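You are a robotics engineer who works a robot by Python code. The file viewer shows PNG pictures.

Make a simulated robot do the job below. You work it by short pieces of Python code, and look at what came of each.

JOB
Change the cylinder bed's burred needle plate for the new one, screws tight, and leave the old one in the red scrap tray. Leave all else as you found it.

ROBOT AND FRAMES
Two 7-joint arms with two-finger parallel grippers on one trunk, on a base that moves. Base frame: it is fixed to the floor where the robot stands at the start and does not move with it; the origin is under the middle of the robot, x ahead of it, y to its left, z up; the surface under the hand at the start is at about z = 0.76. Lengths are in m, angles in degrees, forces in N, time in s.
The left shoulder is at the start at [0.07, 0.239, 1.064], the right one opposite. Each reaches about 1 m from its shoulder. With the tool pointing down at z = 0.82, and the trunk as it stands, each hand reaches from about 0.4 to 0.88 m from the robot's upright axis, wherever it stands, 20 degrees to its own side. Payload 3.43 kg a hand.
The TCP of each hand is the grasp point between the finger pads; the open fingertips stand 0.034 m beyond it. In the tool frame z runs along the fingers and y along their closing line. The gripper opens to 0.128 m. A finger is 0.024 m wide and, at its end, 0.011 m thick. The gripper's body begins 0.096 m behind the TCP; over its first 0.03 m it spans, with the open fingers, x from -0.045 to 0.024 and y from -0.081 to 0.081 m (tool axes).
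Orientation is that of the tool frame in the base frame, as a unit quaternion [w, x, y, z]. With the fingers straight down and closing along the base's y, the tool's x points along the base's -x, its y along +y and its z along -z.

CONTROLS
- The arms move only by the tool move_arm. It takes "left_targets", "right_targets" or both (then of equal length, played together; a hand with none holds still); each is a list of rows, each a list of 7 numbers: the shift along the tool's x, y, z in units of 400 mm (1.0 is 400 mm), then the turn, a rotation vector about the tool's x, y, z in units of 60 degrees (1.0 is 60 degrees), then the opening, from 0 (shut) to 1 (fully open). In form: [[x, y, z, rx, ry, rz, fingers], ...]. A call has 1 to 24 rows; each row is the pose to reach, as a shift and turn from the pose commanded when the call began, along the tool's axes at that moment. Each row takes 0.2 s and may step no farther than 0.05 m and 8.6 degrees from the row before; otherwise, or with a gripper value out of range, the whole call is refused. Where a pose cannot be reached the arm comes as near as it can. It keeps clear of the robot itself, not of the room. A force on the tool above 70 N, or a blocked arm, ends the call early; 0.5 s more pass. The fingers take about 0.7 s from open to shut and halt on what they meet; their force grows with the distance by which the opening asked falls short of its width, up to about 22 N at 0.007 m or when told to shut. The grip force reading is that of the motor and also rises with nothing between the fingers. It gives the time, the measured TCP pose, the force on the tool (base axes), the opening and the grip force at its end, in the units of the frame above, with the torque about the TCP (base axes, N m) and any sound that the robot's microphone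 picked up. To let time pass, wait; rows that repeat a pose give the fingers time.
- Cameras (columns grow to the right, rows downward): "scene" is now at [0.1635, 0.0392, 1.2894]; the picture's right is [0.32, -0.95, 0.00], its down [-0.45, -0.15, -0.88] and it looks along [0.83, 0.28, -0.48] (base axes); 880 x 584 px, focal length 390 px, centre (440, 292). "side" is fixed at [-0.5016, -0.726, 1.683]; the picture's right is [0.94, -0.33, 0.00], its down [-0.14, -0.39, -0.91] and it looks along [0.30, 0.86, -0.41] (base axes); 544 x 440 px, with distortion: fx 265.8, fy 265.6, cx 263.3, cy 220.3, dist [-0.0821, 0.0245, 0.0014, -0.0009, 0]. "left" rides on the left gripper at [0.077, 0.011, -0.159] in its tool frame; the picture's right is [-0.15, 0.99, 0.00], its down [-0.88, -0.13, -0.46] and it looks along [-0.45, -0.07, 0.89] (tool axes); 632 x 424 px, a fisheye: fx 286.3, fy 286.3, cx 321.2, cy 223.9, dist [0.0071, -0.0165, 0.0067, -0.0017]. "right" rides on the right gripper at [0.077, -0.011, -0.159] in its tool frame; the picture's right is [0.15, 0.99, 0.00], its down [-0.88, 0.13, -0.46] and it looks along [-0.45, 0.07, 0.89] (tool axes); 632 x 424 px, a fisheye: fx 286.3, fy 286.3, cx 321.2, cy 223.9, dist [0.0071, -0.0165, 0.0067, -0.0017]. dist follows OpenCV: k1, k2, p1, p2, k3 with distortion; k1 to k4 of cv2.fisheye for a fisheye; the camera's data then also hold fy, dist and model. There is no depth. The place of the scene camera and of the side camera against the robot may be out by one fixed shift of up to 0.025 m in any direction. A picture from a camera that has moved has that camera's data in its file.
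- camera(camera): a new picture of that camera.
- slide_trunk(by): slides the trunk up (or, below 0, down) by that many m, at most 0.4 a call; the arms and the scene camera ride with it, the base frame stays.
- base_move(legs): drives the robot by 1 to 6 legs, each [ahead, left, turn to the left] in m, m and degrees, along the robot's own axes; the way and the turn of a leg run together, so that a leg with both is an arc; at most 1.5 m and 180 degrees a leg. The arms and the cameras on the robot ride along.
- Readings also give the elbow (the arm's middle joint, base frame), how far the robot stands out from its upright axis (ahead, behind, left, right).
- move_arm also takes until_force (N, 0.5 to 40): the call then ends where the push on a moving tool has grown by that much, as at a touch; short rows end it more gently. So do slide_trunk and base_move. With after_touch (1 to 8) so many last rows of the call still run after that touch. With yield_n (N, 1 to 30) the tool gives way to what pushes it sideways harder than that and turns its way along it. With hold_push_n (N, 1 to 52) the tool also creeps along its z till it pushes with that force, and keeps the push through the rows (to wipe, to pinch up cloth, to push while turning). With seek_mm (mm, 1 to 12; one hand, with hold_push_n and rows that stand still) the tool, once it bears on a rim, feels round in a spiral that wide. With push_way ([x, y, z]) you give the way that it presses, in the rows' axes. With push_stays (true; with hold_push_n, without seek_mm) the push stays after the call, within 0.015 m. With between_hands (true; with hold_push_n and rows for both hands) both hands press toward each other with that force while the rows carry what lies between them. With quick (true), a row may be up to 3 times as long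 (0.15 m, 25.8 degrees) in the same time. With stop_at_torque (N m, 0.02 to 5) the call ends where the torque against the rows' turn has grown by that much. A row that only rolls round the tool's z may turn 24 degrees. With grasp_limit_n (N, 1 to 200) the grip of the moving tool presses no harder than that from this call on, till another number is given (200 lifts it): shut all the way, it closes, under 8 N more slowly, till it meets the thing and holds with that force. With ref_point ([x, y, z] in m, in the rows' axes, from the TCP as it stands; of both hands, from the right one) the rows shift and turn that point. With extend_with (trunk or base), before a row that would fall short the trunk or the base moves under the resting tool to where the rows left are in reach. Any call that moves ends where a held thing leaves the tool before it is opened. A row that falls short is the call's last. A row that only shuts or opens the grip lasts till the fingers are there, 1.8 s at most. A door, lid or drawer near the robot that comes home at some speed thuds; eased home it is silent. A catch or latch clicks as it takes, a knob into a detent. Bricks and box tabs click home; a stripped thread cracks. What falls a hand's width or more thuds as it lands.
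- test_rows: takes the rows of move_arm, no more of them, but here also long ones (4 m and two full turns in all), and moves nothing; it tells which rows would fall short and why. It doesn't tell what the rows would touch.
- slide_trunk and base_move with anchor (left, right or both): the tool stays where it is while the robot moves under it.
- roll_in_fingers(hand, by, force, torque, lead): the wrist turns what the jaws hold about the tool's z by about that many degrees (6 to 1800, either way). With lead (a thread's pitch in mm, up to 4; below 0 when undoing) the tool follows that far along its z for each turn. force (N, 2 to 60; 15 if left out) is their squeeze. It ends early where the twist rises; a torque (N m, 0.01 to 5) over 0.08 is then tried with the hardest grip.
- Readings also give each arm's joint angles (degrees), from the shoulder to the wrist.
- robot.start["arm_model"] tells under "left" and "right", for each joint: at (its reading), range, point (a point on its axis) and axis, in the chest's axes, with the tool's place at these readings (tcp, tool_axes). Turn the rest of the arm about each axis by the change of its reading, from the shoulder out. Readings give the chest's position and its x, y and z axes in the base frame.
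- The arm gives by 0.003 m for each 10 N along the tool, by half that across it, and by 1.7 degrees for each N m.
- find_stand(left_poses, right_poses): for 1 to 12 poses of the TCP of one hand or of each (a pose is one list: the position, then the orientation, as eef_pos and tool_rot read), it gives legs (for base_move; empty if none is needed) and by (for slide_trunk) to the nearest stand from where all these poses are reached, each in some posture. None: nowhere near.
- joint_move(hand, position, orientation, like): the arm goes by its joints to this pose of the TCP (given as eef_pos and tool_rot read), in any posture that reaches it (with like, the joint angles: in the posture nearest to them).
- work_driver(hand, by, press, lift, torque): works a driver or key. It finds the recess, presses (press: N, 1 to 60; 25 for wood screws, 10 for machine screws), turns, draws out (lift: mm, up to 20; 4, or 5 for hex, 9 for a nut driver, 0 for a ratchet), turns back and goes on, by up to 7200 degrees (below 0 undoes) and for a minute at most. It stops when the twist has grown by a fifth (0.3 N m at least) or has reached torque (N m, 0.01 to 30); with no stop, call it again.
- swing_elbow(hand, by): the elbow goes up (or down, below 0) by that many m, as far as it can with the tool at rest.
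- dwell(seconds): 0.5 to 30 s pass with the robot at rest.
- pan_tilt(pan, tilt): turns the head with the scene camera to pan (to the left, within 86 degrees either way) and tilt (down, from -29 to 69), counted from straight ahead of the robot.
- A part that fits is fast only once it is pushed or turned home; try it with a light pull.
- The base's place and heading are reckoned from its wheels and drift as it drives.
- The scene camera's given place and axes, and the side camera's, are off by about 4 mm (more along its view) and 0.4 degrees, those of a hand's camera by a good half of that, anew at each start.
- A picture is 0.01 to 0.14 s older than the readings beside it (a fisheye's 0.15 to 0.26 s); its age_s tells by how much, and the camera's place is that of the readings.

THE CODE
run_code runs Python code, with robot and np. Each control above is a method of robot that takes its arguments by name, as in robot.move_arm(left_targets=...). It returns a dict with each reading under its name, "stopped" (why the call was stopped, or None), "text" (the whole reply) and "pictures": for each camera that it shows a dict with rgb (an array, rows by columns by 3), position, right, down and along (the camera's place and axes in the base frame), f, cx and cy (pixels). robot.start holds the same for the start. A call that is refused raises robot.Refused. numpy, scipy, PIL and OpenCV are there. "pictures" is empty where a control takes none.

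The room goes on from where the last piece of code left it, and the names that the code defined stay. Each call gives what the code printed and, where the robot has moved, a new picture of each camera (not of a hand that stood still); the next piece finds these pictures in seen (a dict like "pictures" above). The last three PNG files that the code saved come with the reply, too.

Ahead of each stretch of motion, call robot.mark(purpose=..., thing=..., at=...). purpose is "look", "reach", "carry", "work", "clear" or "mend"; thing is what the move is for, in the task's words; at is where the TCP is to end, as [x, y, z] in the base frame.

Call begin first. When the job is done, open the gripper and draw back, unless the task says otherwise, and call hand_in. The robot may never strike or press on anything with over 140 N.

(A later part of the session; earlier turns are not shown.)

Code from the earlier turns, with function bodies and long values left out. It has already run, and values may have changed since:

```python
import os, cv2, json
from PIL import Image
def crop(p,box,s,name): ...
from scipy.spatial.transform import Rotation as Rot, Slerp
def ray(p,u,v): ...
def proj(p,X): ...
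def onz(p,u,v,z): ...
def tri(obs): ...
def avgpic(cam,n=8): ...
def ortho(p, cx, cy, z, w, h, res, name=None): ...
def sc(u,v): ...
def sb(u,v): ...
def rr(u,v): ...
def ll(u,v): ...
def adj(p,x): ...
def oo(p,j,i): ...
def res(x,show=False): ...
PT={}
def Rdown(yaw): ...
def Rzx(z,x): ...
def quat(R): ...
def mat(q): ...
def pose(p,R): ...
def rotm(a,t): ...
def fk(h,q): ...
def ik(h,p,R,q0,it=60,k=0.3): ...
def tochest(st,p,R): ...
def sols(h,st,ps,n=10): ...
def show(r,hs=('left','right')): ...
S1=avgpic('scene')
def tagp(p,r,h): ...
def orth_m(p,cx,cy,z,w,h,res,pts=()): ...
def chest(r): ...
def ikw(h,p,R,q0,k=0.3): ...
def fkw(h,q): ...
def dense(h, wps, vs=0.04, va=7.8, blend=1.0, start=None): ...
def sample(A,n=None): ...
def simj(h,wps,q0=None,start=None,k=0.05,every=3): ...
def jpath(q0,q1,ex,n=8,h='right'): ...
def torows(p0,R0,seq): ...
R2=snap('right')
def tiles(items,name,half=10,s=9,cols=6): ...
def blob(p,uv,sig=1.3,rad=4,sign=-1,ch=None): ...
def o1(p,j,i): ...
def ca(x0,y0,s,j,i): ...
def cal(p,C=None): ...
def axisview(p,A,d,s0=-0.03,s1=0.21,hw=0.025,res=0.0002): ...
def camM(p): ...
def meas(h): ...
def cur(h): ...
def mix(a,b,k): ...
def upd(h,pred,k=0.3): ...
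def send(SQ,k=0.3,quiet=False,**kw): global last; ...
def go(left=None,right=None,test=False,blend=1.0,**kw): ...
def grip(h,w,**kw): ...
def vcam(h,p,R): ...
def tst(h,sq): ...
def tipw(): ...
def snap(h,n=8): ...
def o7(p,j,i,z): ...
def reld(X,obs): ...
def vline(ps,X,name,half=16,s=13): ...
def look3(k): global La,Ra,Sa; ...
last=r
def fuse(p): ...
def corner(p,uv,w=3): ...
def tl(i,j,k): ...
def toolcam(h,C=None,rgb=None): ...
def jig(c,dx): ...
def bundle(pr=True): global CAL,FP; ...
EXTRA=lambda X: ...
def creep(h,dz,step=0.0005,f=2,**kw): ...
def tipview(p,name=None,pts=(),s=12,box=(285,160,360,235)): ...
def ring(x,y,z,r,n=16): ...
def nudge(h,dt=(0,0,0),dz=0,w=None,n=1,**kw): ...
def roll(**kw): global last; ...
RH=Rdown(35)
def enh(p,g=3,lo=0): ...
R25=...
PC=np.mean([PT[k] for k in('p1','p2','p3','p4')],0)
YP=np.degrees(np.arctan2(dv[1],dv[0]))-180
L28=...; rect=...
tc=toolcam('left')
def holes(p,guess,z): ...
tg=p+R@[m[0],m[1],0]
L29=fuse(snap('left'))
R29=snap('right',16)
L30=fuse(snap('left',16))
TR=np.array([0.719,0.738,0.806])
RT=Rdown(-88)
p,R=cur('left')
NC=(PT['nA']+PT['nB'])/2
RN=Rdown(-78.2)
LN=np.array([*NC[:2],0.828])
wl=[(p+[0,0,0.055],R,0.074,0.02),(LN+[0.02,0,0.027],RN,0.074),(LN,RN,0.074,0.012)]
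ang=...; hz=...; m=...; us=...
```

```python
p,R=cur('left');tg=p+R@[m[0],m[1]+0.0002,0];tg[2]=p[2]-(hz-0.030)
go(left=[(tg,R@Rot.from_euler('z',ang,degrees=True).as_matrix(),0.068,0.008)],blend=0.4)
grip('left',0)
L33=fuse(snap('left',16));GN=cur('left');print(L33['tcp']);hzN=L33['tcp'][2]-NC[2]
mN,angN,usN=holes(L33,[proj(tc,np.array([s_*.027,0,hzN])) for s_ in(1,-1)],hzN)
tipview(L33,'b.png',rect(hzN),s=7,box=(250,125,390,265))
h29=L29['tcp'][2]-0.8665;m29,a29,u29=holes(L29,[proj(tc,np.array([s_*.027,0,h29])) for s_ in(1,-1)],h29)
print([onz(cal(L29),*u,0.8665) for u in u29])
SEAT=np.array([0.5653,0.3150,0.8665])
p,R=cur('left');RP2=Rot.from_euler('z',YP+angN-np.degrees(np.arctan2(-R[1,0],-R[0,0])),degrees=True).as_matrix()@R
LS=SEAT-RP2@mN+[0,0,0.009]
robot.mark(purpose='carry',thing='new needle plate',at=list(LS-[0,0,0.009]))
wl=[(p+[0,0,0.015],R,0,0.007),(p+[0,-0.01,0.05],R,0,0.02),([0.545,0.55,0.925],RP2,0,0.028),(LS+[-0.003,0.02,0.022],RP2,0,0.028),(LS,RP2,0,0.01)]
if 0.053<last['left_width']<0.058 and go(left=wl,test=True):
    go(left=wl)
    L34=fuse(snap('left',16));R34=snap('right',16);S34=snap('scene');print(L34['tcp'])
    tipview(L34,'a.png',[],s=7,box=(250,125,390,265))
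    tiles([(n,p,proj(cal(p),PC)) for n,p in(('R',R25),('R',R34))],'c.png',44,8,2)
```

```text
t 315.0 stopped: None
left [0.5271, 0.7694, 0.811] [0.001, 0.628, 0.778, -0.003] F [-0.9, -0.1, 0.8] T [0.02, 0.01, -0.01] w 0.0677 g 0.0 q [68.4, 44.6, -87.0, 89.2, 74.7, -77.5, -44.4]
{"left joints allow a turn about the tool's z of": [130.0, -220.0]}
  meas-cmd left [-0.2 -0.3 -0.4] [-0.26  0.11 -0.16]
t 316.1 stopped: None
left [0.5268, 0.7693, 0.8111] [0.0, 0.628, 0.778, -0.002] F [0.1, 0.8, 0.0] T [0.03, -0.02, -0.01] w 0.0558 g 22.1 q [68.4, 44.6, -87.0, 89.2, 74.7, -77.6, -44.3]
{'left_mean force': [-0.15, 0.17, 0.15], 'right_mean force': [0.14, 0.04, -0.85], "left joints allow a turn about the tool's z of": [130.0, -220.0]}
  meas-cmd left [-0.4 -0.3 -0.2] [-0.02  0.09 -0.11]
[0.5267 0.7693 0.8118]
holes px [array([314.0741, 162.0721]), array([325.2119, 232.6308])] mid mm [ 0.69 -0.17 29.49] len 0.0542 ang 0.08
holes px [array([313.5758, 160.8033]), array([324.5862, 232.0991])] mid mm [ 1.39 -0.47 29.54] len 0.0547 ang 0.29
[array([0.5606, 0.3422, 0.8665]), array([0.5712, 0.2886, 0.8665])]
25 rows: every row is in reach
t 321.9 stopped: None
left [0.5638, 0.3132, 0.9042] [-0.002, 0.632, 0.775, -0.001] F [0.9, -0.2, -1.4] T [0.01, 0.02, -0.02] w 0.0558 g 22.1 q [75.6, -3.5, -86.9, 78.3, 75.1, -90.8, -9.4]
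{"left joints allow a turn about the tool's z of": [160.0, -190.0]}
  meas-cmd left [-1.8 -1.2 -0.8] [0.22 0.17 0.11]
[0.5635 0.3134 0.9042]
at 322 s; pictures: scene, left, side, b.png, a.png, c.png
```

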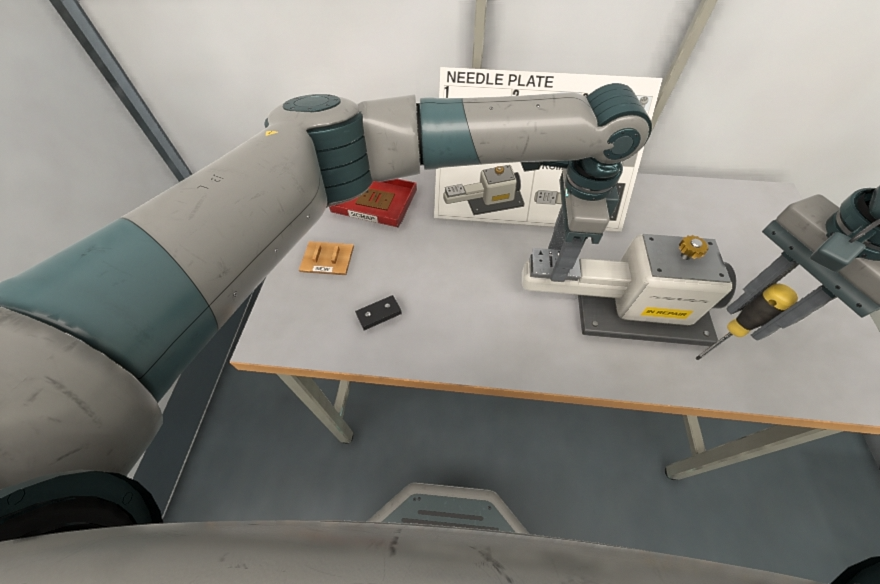

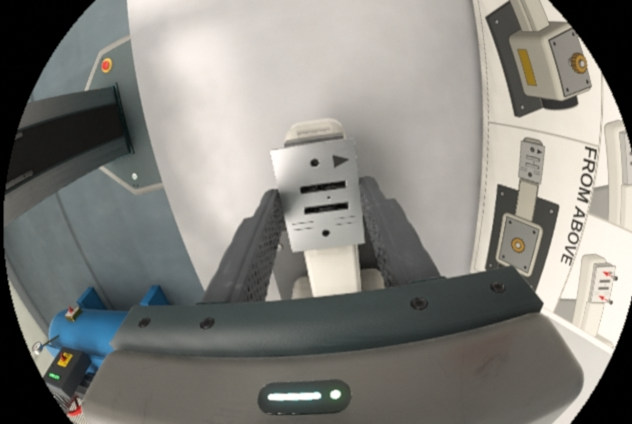

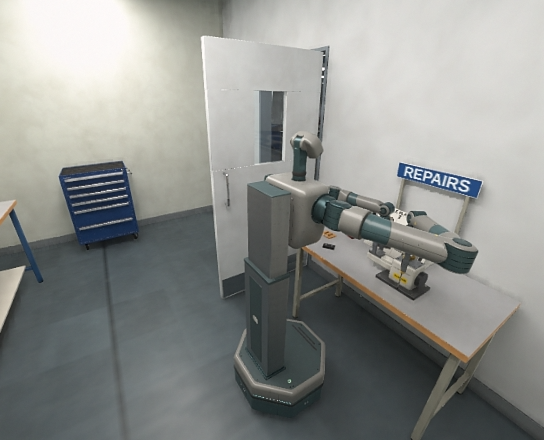

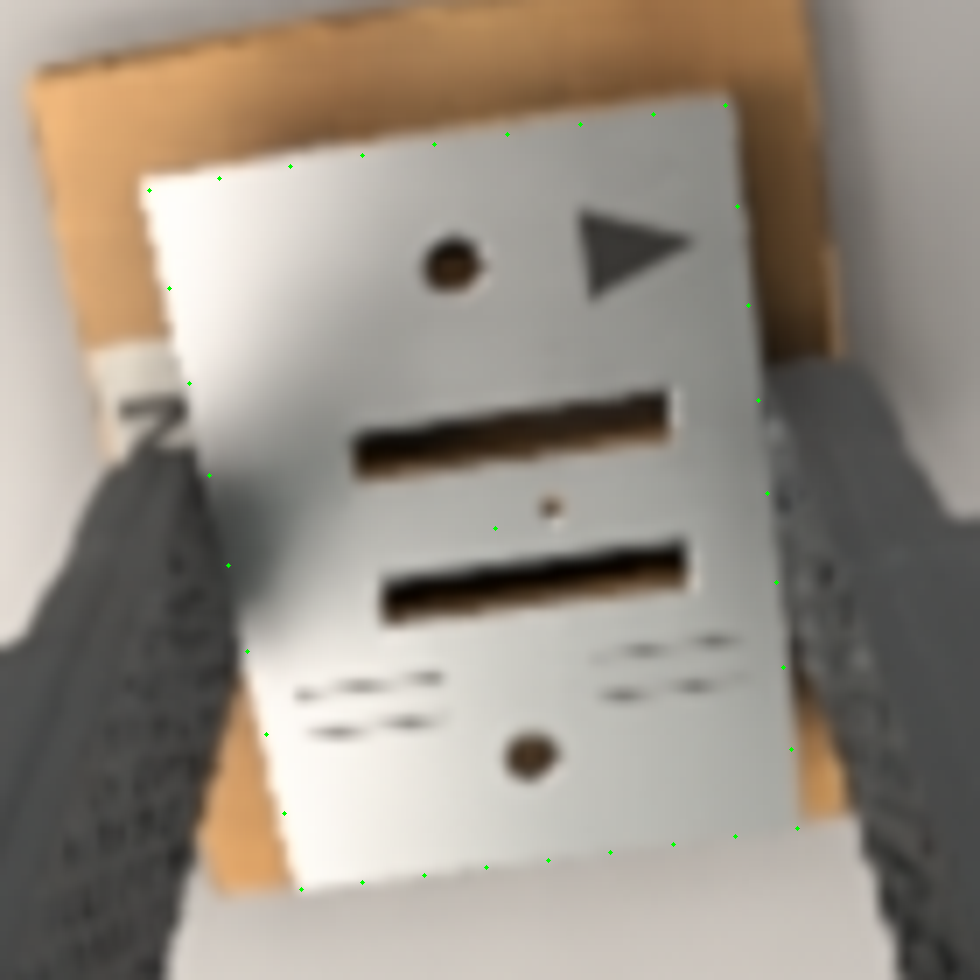

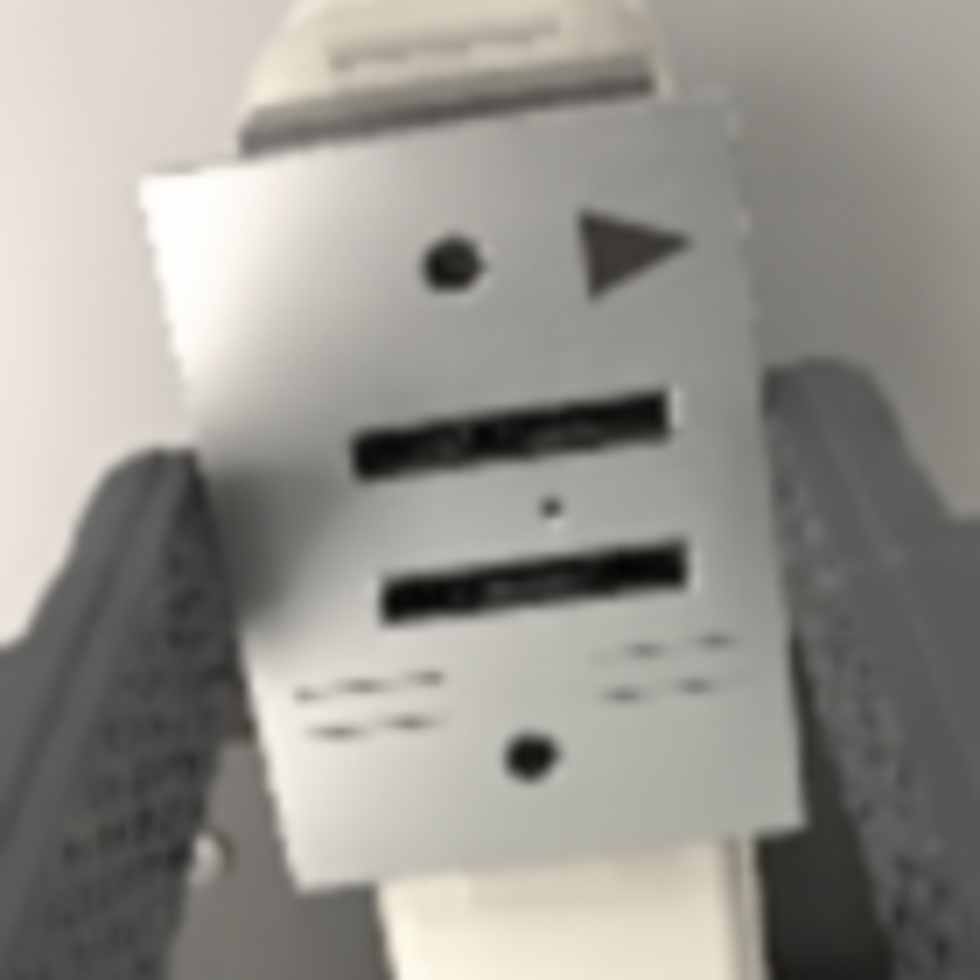

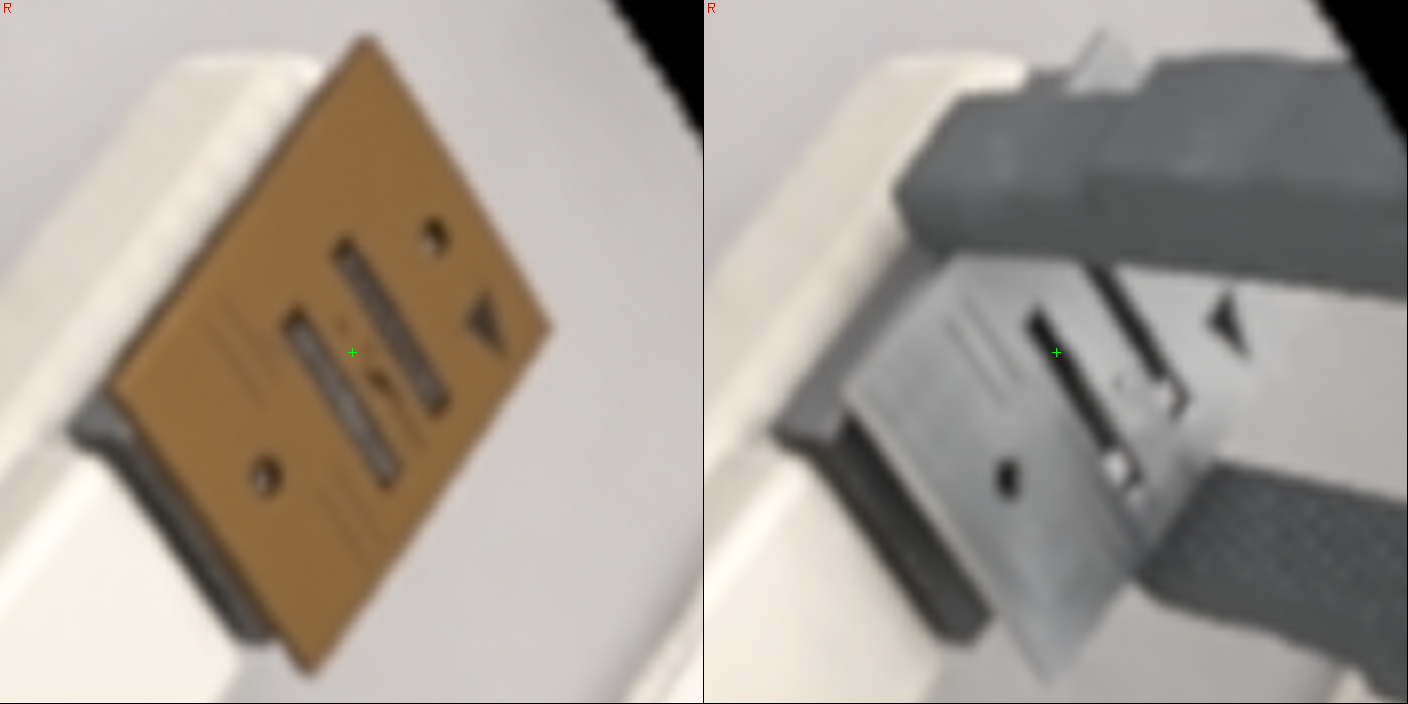

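```python
def tortho(p,z,x0,x1,y0,y1,res=0.0001):
    Y,X=np.meshgrid(np.arange(y0,y1,res),np.arange(x1,x0,-res));uv=proj(tc,np.c_[X.ravel(),Y.ravel(),np.full(X.size,z)]).astype(np.float32)
    return cv2.remap(p['rgb'],uv[:,0].reshape(X.shape),uv[:,1].reshape(X.shape),cv2.INTER_CUBIC)
def hp(im):
    g=im.astype(np.float32).mean(2);return cv2.GaussianBlur(g,(0,0),4)-cv2.GaussianBlur(g,(0,0),16)
def shift(pa,za,pb,zb,box,m=0.004):
    a=hp(tortho(pa,za,box[0]-m,box[1]+m,box[2]-m,box[3]+m))[40:-40,40:-40];b=hp(tortho(pb,zb,box[0]-m,box[1]+m,box[2]-m,box[3]+m))
    r_=cv2.matchTemplate(b,a,cv2.TM_CCOEFF_NORMED);i,j=np.unravel_index(r_.argmax(),r_.shape);return np.array([-(i-40)*.1,(j-40)*.1]),r_.max().round(2)
for dz in(0.007,0.0083,0.0095):
    print(dz,'nose',shift(L29,0.047,L34,0.047+dz,(0.043,0.058,-0.028,0.028)),'arm',shift(L29,0.034,L34,0.034+dz,(-0.08,-0.055,-0.028,0.028)))
print('old plate was at',m29*1000,'new at',mN*1000)
c=cal(R34)
for X,g in((np.array([0.5710,0.2886,0.8665]),(4.75,.5)),(np.array([0.5766,0.3452,0.8665]),(5,0))):
    u0=blob(R25,proj(c,X),1.8,4);u1=blob(R34,u0+g,1.8,3);J=np.array([(proj(c,X+1e-3*e)-proj(c,X)) for e in np.eye(3)]).T
    for dz in(7,8.3,9.5):
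        xy=np.linalg.solve(J[:,:2],u1-proj(c,X+[0,0,dz/1000])+proj(c,X)-u0);print(u1-u0,dz,'plate off world',xy,'tool',(L34['R'].T@[*xy,0])[:2])
Image.fromarray(np.hstack([tortho(L29,.047,.02,.07,-.035,.035),tortho(L34,.0553,.02,.07,-.035,.035)])).save('a.png')
```

```text
0.007 nose (array([-1.7,  1. ]), np.float32(0.92)) arm (array([-0.4,  0.8]), np.float32(0.94))
0.0083 nose (array([-1.9,  1. ]), np.float32(0.92)) arm (array([-1.4,  0.7]), np.float32(0.97))
0.0095 nose (array([-2.,  1.]), np.float32(0.92)) arm (array([-2.4,  0.6]), np.float32(0.97))
old plate was at [ 1.3861 -0.4653 29.5402] new at [ 0.6887 -0.166  29.4917]
[4.25  0.625] 7 plate off world [0.1536 0.5665] tool [0.5241 0.2641]
[4.25  0.625] 8.3 plate off world [-0.5965 -0.382 ] tool [-0.2546 -0.661 ]
[4.25  0.625] 9.5 plate off world [-1.2931 -1.2615] tool [-0.9764 -1.5198]
[ 4.625 -0.125] 7 plate off world [-0.0073  1.7035] tool [1.6703 0.3346]
[ 4.625 -0.125] 8.3 plate off world [-0.7821  0.4745] tool [ 0.6217 -0.671 ]
[ 4.625 -0.125] 9.5 plate off world [-1.5011 -0.6642] tool [-0.3495 -1.6038]
at 322 s; pictures: a.png
```

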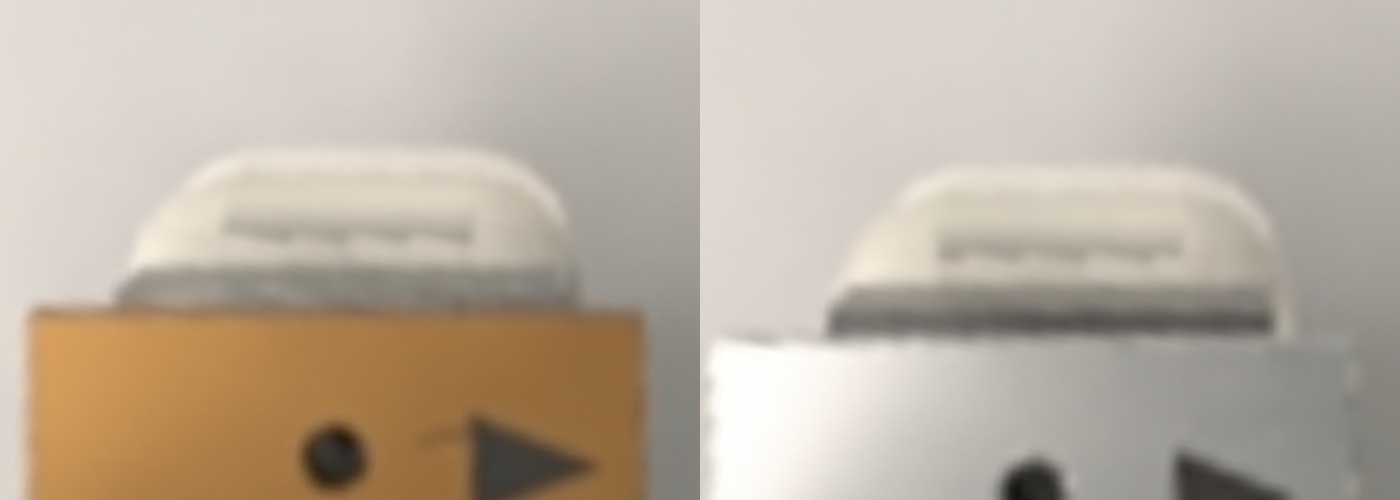

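```python
nudge('left',(-0.0008,0.0006,0),-0.003,n=2)
z0=cur('left')[0][2]
creep('left',0.8935-z0,step=0.0007,f=2.5)
L35=fuse(snap('left',16));R35=snap('right',16);print(L35['tcp'])
dz=L35['tcp'][2]-L29['tcp'][2]
print(dz,'nose',shift(L29,0.047,L35,0.047+max(dz,0),(0.043,0.058,-0.028,0.028)),'arm',shift(L29,0.034,L35,0.034+max(dz,0),(-0.08,-0.055,-0.028,0.028)))
tipview(L35,'a.png',[],s=7,box=(250,125,390,265))
tiles([(n,p,proj(cal(p),PC)) for n,p in(('R',R25),('R',R35))],'c.png',44,8,2)
```

```text
t 322.6 stopped: None
left [0.5658, 0.3134, 0.8996] [-0.002, 0.632, 0.775, -0.001] F [-0.5, -0.1, -0.2] T [0.02, 0.03, 0.01] w 0.0558 g 21.8 q [75.4, -3.7, -87.0, 77.6, 74.9, -90.6, -9.8]
{"left joints allow a turn about the tool's z of": [160.0, -190.0]}
  meas-cmd left [-0.  -0.  -2.2] [0.15 0.12 0.08]
t 323.8 stopped: stopped in row 4 (left hand): the force on the tool changed by as much as was asked; the commanded pose now lies on the row's line, as far along as the tool got
left [0.5659, 0.3133, 0.8996] [-0.002, 0.632, 0.775, -0.001] F [0.3, 0.5, 0.8] T [-0.02, 0.02, 0.02] w 0.0558 g 21.5 q [75.4, -3.7, -87.1, 77.6, 74.9, -90.6, -9.8]
{"left joints allow a turn about the tool's z of": [160.0, -190.0], 'stopped in row 4 (left hand)': "the force on the tool changed by as much as was asked; the commanded pose now lies on the row's line, as far along as the tool got"}
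  meas-cmd left [ 0.1 -0.1  6.1] [0.11 0.08 0.05]
[0.5665 0.3129 0.9003]
0.0042264052728776536 nose (array([0.1, 0. ]), np.float32(0.95)) arm (array([ 0.1, -0.3]), np.float32(0.98))
at 324 s; pictures: scene, left, side, a.png, c.png
```

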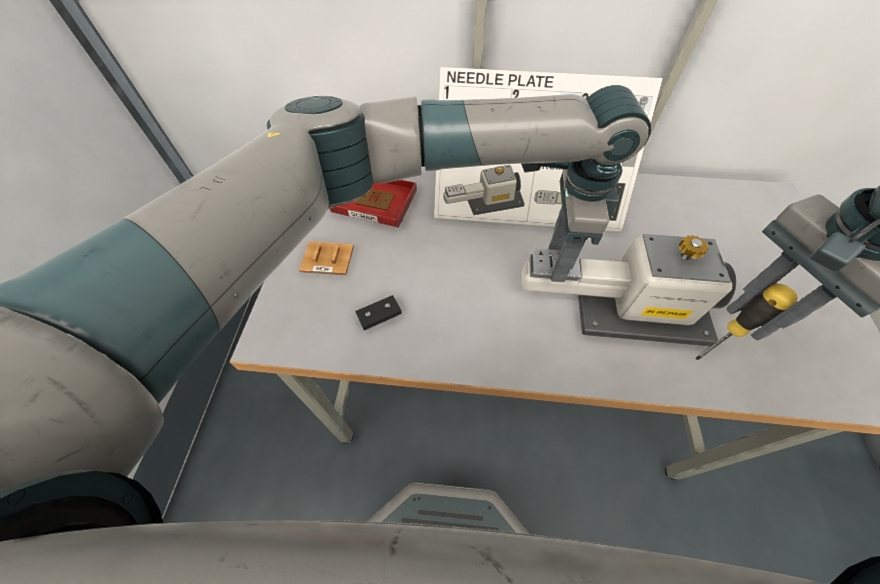

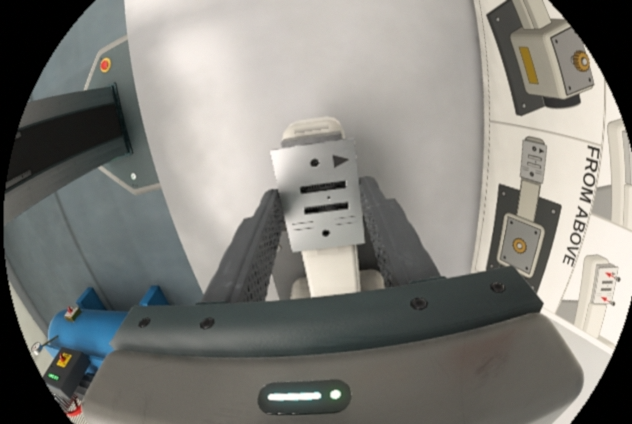

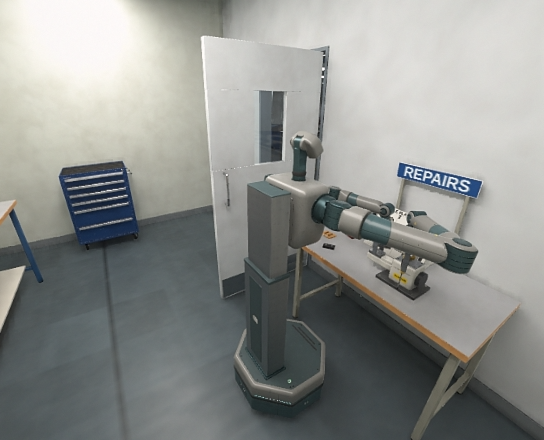

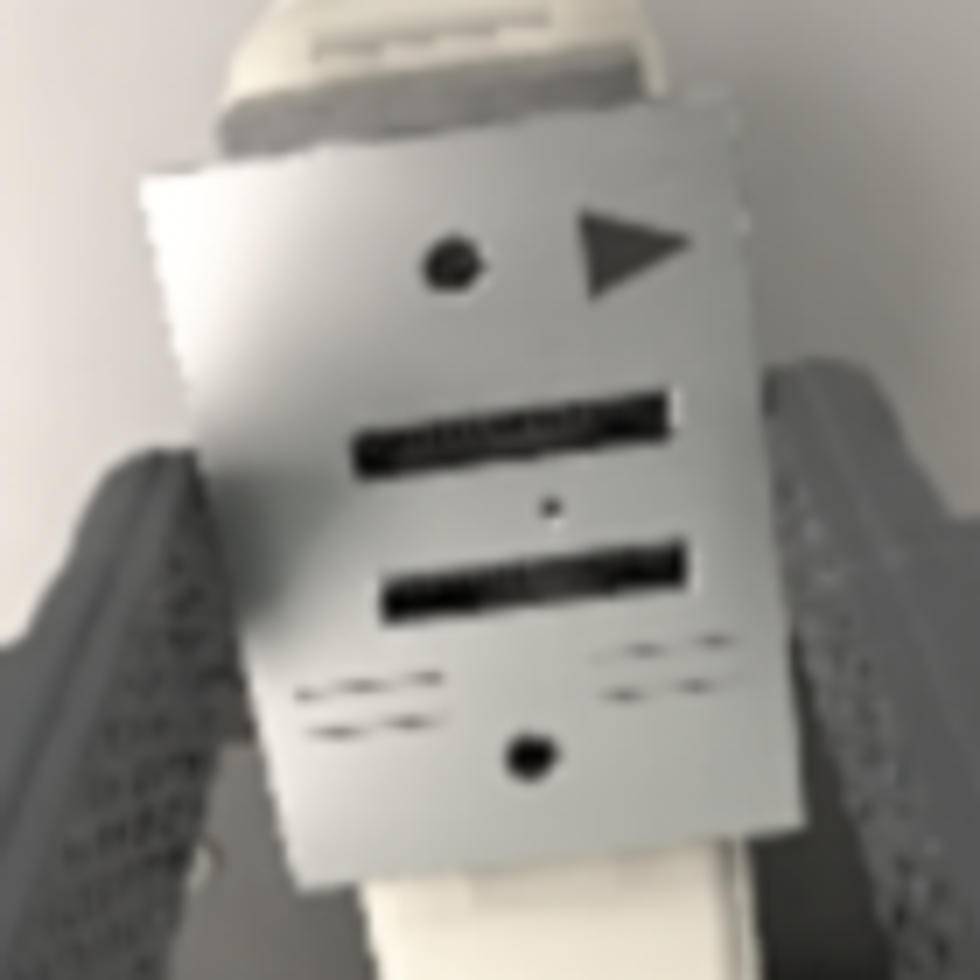

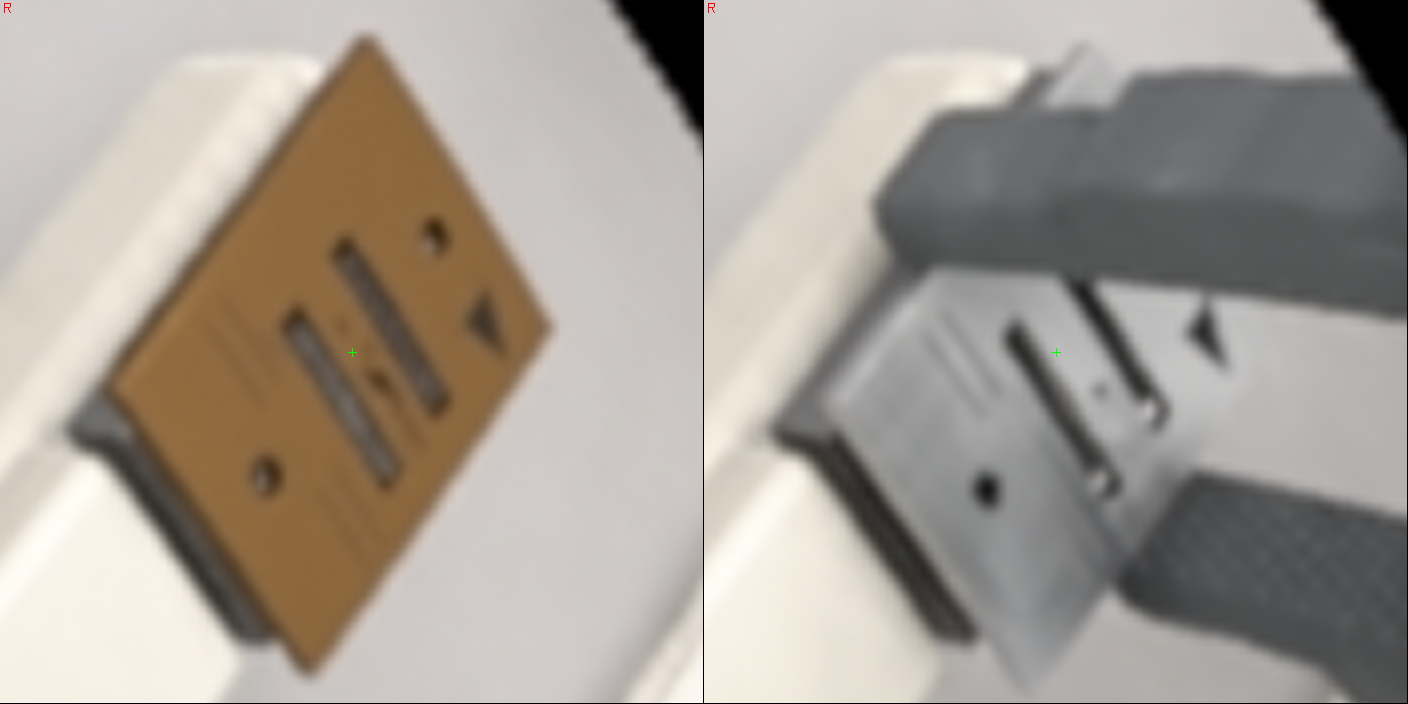

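```python
def plateoff():
    global L35,R35
    L35=fuse(snap('left',16));R35=snap('right',16)
    dz=max(L35['tcp'][2]-L29['tcp'][2],0)
    a=shift(L29,0.047,L35,0.047+dz,(0.043,0.058,-0.028,0.028))[0];b=shift(L29,0.034,L35,0.034+dz,(-0.08,-0.055,-0.028,0.028))[0]
    need=(m29-mN)[:2]*1000+[a[0],(a[1]+b[1])/2];print('z',L35['tcp'][2],'dz',dz,'nose',a,'arm',b,'need',need)
    c=cal(R35)
    for X in(np.array([0.5710,0.2886,0.8665]),np.array([0.5766,0.3452,0.8665])):
        u0=blob(R25,proj(c,X),1.8,4);g=proj(c,X+[0,0,dz])-proj(c,X);u1=blob(R35,u0+g,1.8,3);J=np.array([(proj(c,X+1e-3*e)-proj(c,X)) for e in np.eye(3)]).T
        xy=np.linalg.solve(J[:,:2],u1-g-u0);print('  right cam need',-(L35['R'].T@[*xy,0])[:2])
    return need
need=plateoff()
nudge('left',(need[0]/1000,need[1]/1000,0),0.0013,n=2)
need=plateoff()
```

```text
z 0.9002665783604672 dz 0.0042264052728776536 nose [0.1 0. ] arm [ 0.1 -0.3] need [ 0.7973 -0.4494]
  right cam need [ 2.2279 -0.4717]
  right cam need [ 1.2133 -0.7679]
t 324.5 stopped: None
left [0.5644, 0.3145, 0.9024] [-0.002, 0.632, 0.775, -0.001] F [0.6, 0.3, -0.9] T [0.03, -0.02, 0.01] w 0.0558 g 22.3 q [75.5, -3.5, -87.0, 78.1, 74.9, -90.7, -9.5]
{"left joints allow a turn about the tool's z of": [160.0, -190.0]}
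  meas-cmd left [-0.9  0.5  1.5] [-0. -0.  0.]
z 0.902608589921259 dz 0.006568416833669488 nose [-1.   0.2] arm [-0.4 -0.1] need [-0.3027 -0.2494]
  right cam need [2.177 1.581]
  right cam need [1.7363 1.4033]
at 325 s; pictures: scene, side
```

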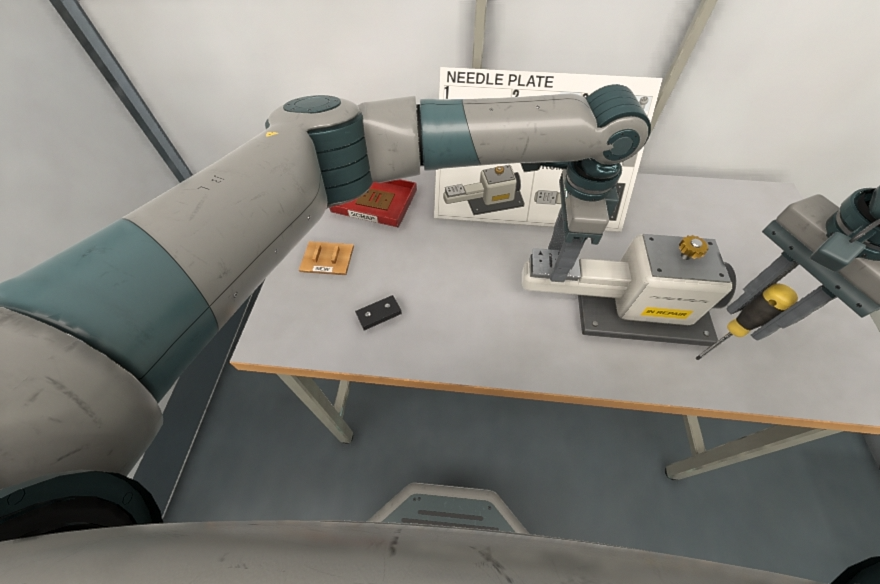

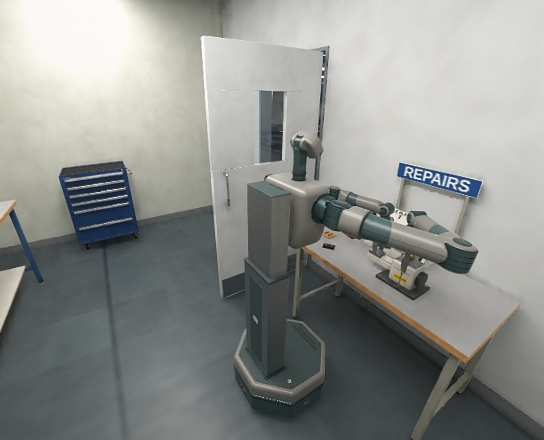

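```python
creep('left',-0.008,step=0.0006,f=3)
need=plateoff()
tipview(L35,'a.png',[],s=7,box=(250,125,390,265))
tiles([(n,p,proj(cal(p),PC)) for n,p in(('R',R25),('R',R35))],'c.png',44,8,2)
```

```text
t 327.8 stopped: stopped in row 13 (left hand): the force on the tool changed by as much as was asked; the commanded pose now lies on the row's line, as far along as the tool got
left [0.5655, 0.3153, 0.8957] [-0.001, 0.632, 0.775, -0.002] F [-0.5, 0.6, 1.4] T [-0.05, -0.05, 0.01] w 0.0558 g 21.8 q [75.0, -3.5, -87.1, 77.9, 74.5, -90.3, -9.7]
{"left joints allow a turn about the tool's z of": [160.0, -200.0], 'stopped in row 13 (left hand)': "the force on the tool changed by as much as was asked; the commanded pose now lies on the row's line, as far along as the tool got"}
  meas-cmd left [0.5 1.2 2.3] [-0.16 -0.02  0.  ]
z 0.896900671948814 dz 0.0008604988612244124 nose [-1.   0.7] arm [-0.9  0.6] need [-0.3027  0.3506]
  right cam need [1.164  0.8597]
  right cam need [0.4312 0.9321]
at 328 s; pictures: scene, left, side, a.png, c.png
```

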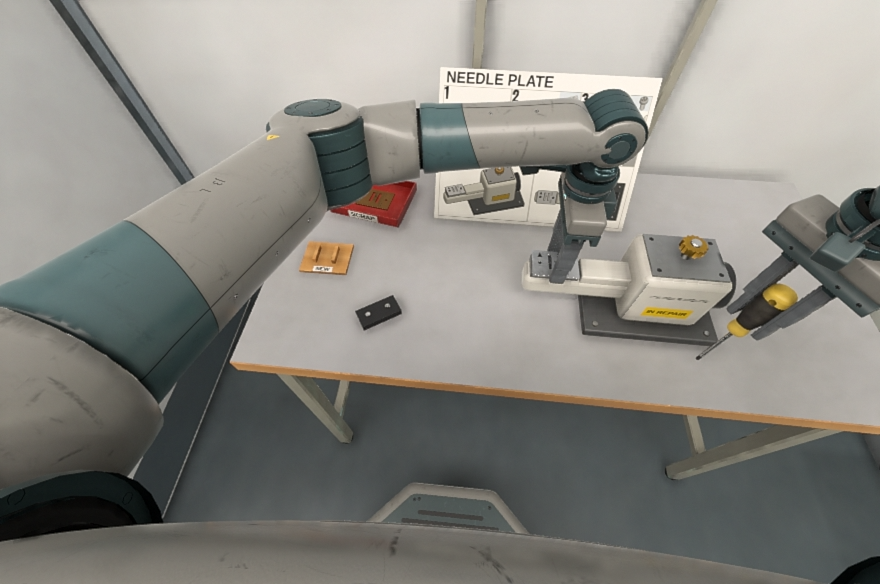

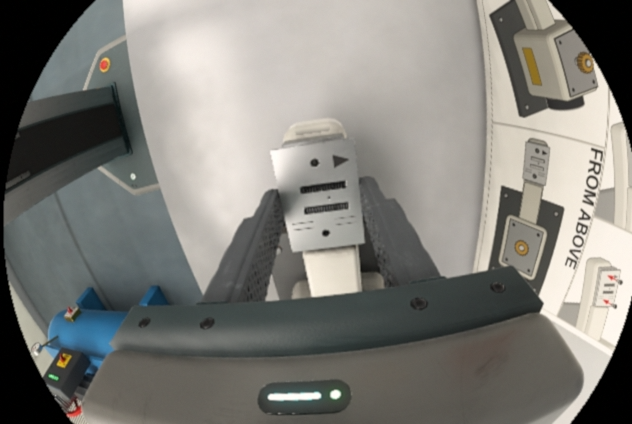

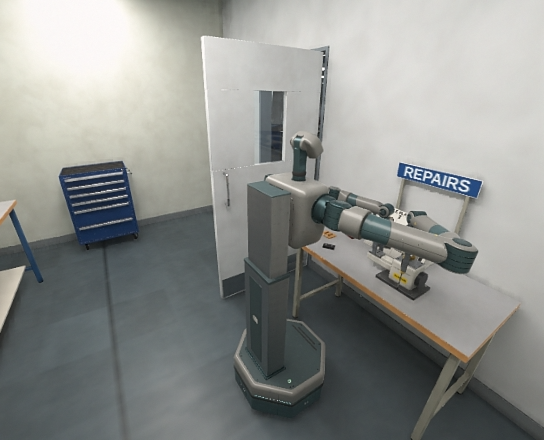

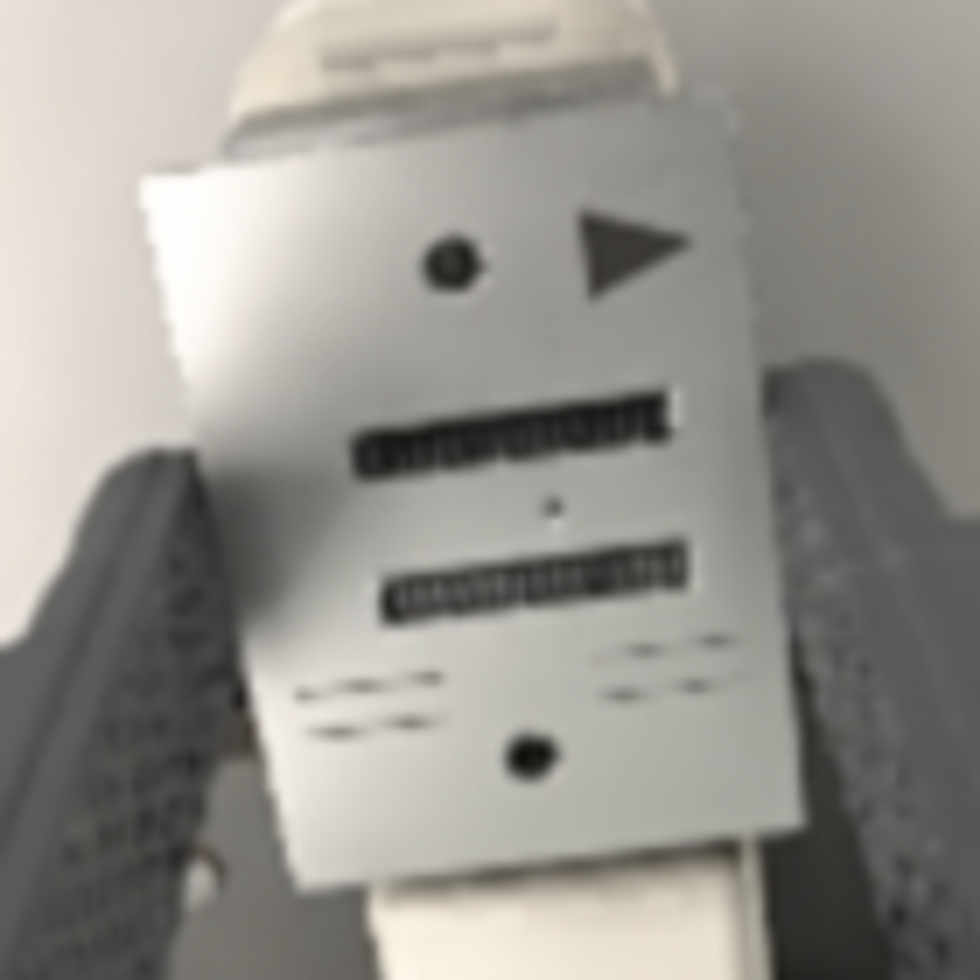

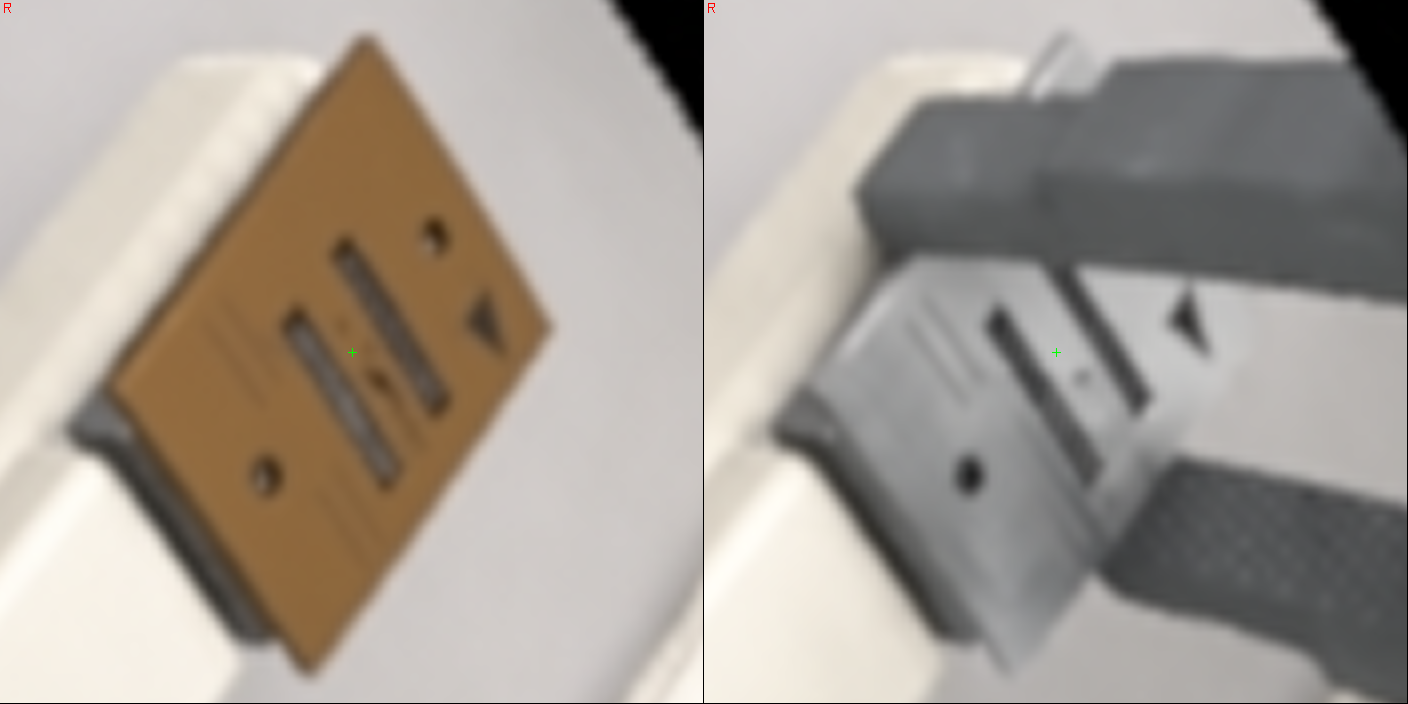

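```python
robot.mark(purpose='clear',thing='new needle plate',at=list(cur('left')[0]+[0,0,0.035]))
grip('left',0.07)
p,R=cur('left');LH=np.array([0.4446,0.5976,0.8205])
robot.mark(purpose='reach',thing='inner needle plate screw',at=[0.4446,0.5976,0.811])
wl=[(p+[0,0,0.035],R,0.07,0.015),([0.49,0.49,0.92],Rdown(-5),0.03),(LH+[0,0,0.025],RH,0.018),(LH,RH,0.018,0.012)]
if last['left_width']>0.065 and go(left=wl,test=True):
    go(left=wl)
    L36=fuse(snap('left'));R36=snap('right',24);S36=snap('scene');hz=L36['tcp'][2]-0.7743-0.0025;print(L36['tcp'])
    tipview(enh(L36,1.5),'a.png',ring(0,0,hz,.0045))
    tiles([(n,p,proj(cal(p),PC)) for n,p in(('R',R25),('R',R36))],'c.png',44,8,2)
```

```text
t 328.5 stopped: None
left [0.5655, 0.3151, 0.8955] [-0.002, 0.632, 0.775, -0.001] F [-0.3, -0.5, -0.2] T [-0.01, 0.0, 0.02] w 0.0696 g 0.0 q [75.0, -3.5, -87.1, 77.8, 74.6, -90.3, -9.8]
{'left_mean force': [0.05, 0.41, 0.56], 'right_mean force': [-0.27, -0.16, -1.01], "left joints allow a turn about the tool's z of": [160.0, -200.0]}
  meas-cmd left [ 0.  -0.2 -0.2] [ 0.16  0.02 -0.  ]
22 rows: every row is in reach
t 333.3 stopped: None
left [0.4457, 0.5983, 0.8227] [0.0, -0.298, 0.955, 0.001] F [0.1, 0.3, -0.4] T [0.01, -0.01, 0.0] w 0.0183 g 0.1 q [56.8, 36.0, -76.7, 112.4, 62.6, -93.3, 94.8]
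{"left joints allow a turn about the tool's z of": [280.0, -90.0]}
  meas-cmd left [1.1 0.7 2.2] [ 0.11  0.03 -0.34]
[0.4459 0.5984 0.8232]
at 333 s; pictures: scene, left, side, a.png, c.png
```

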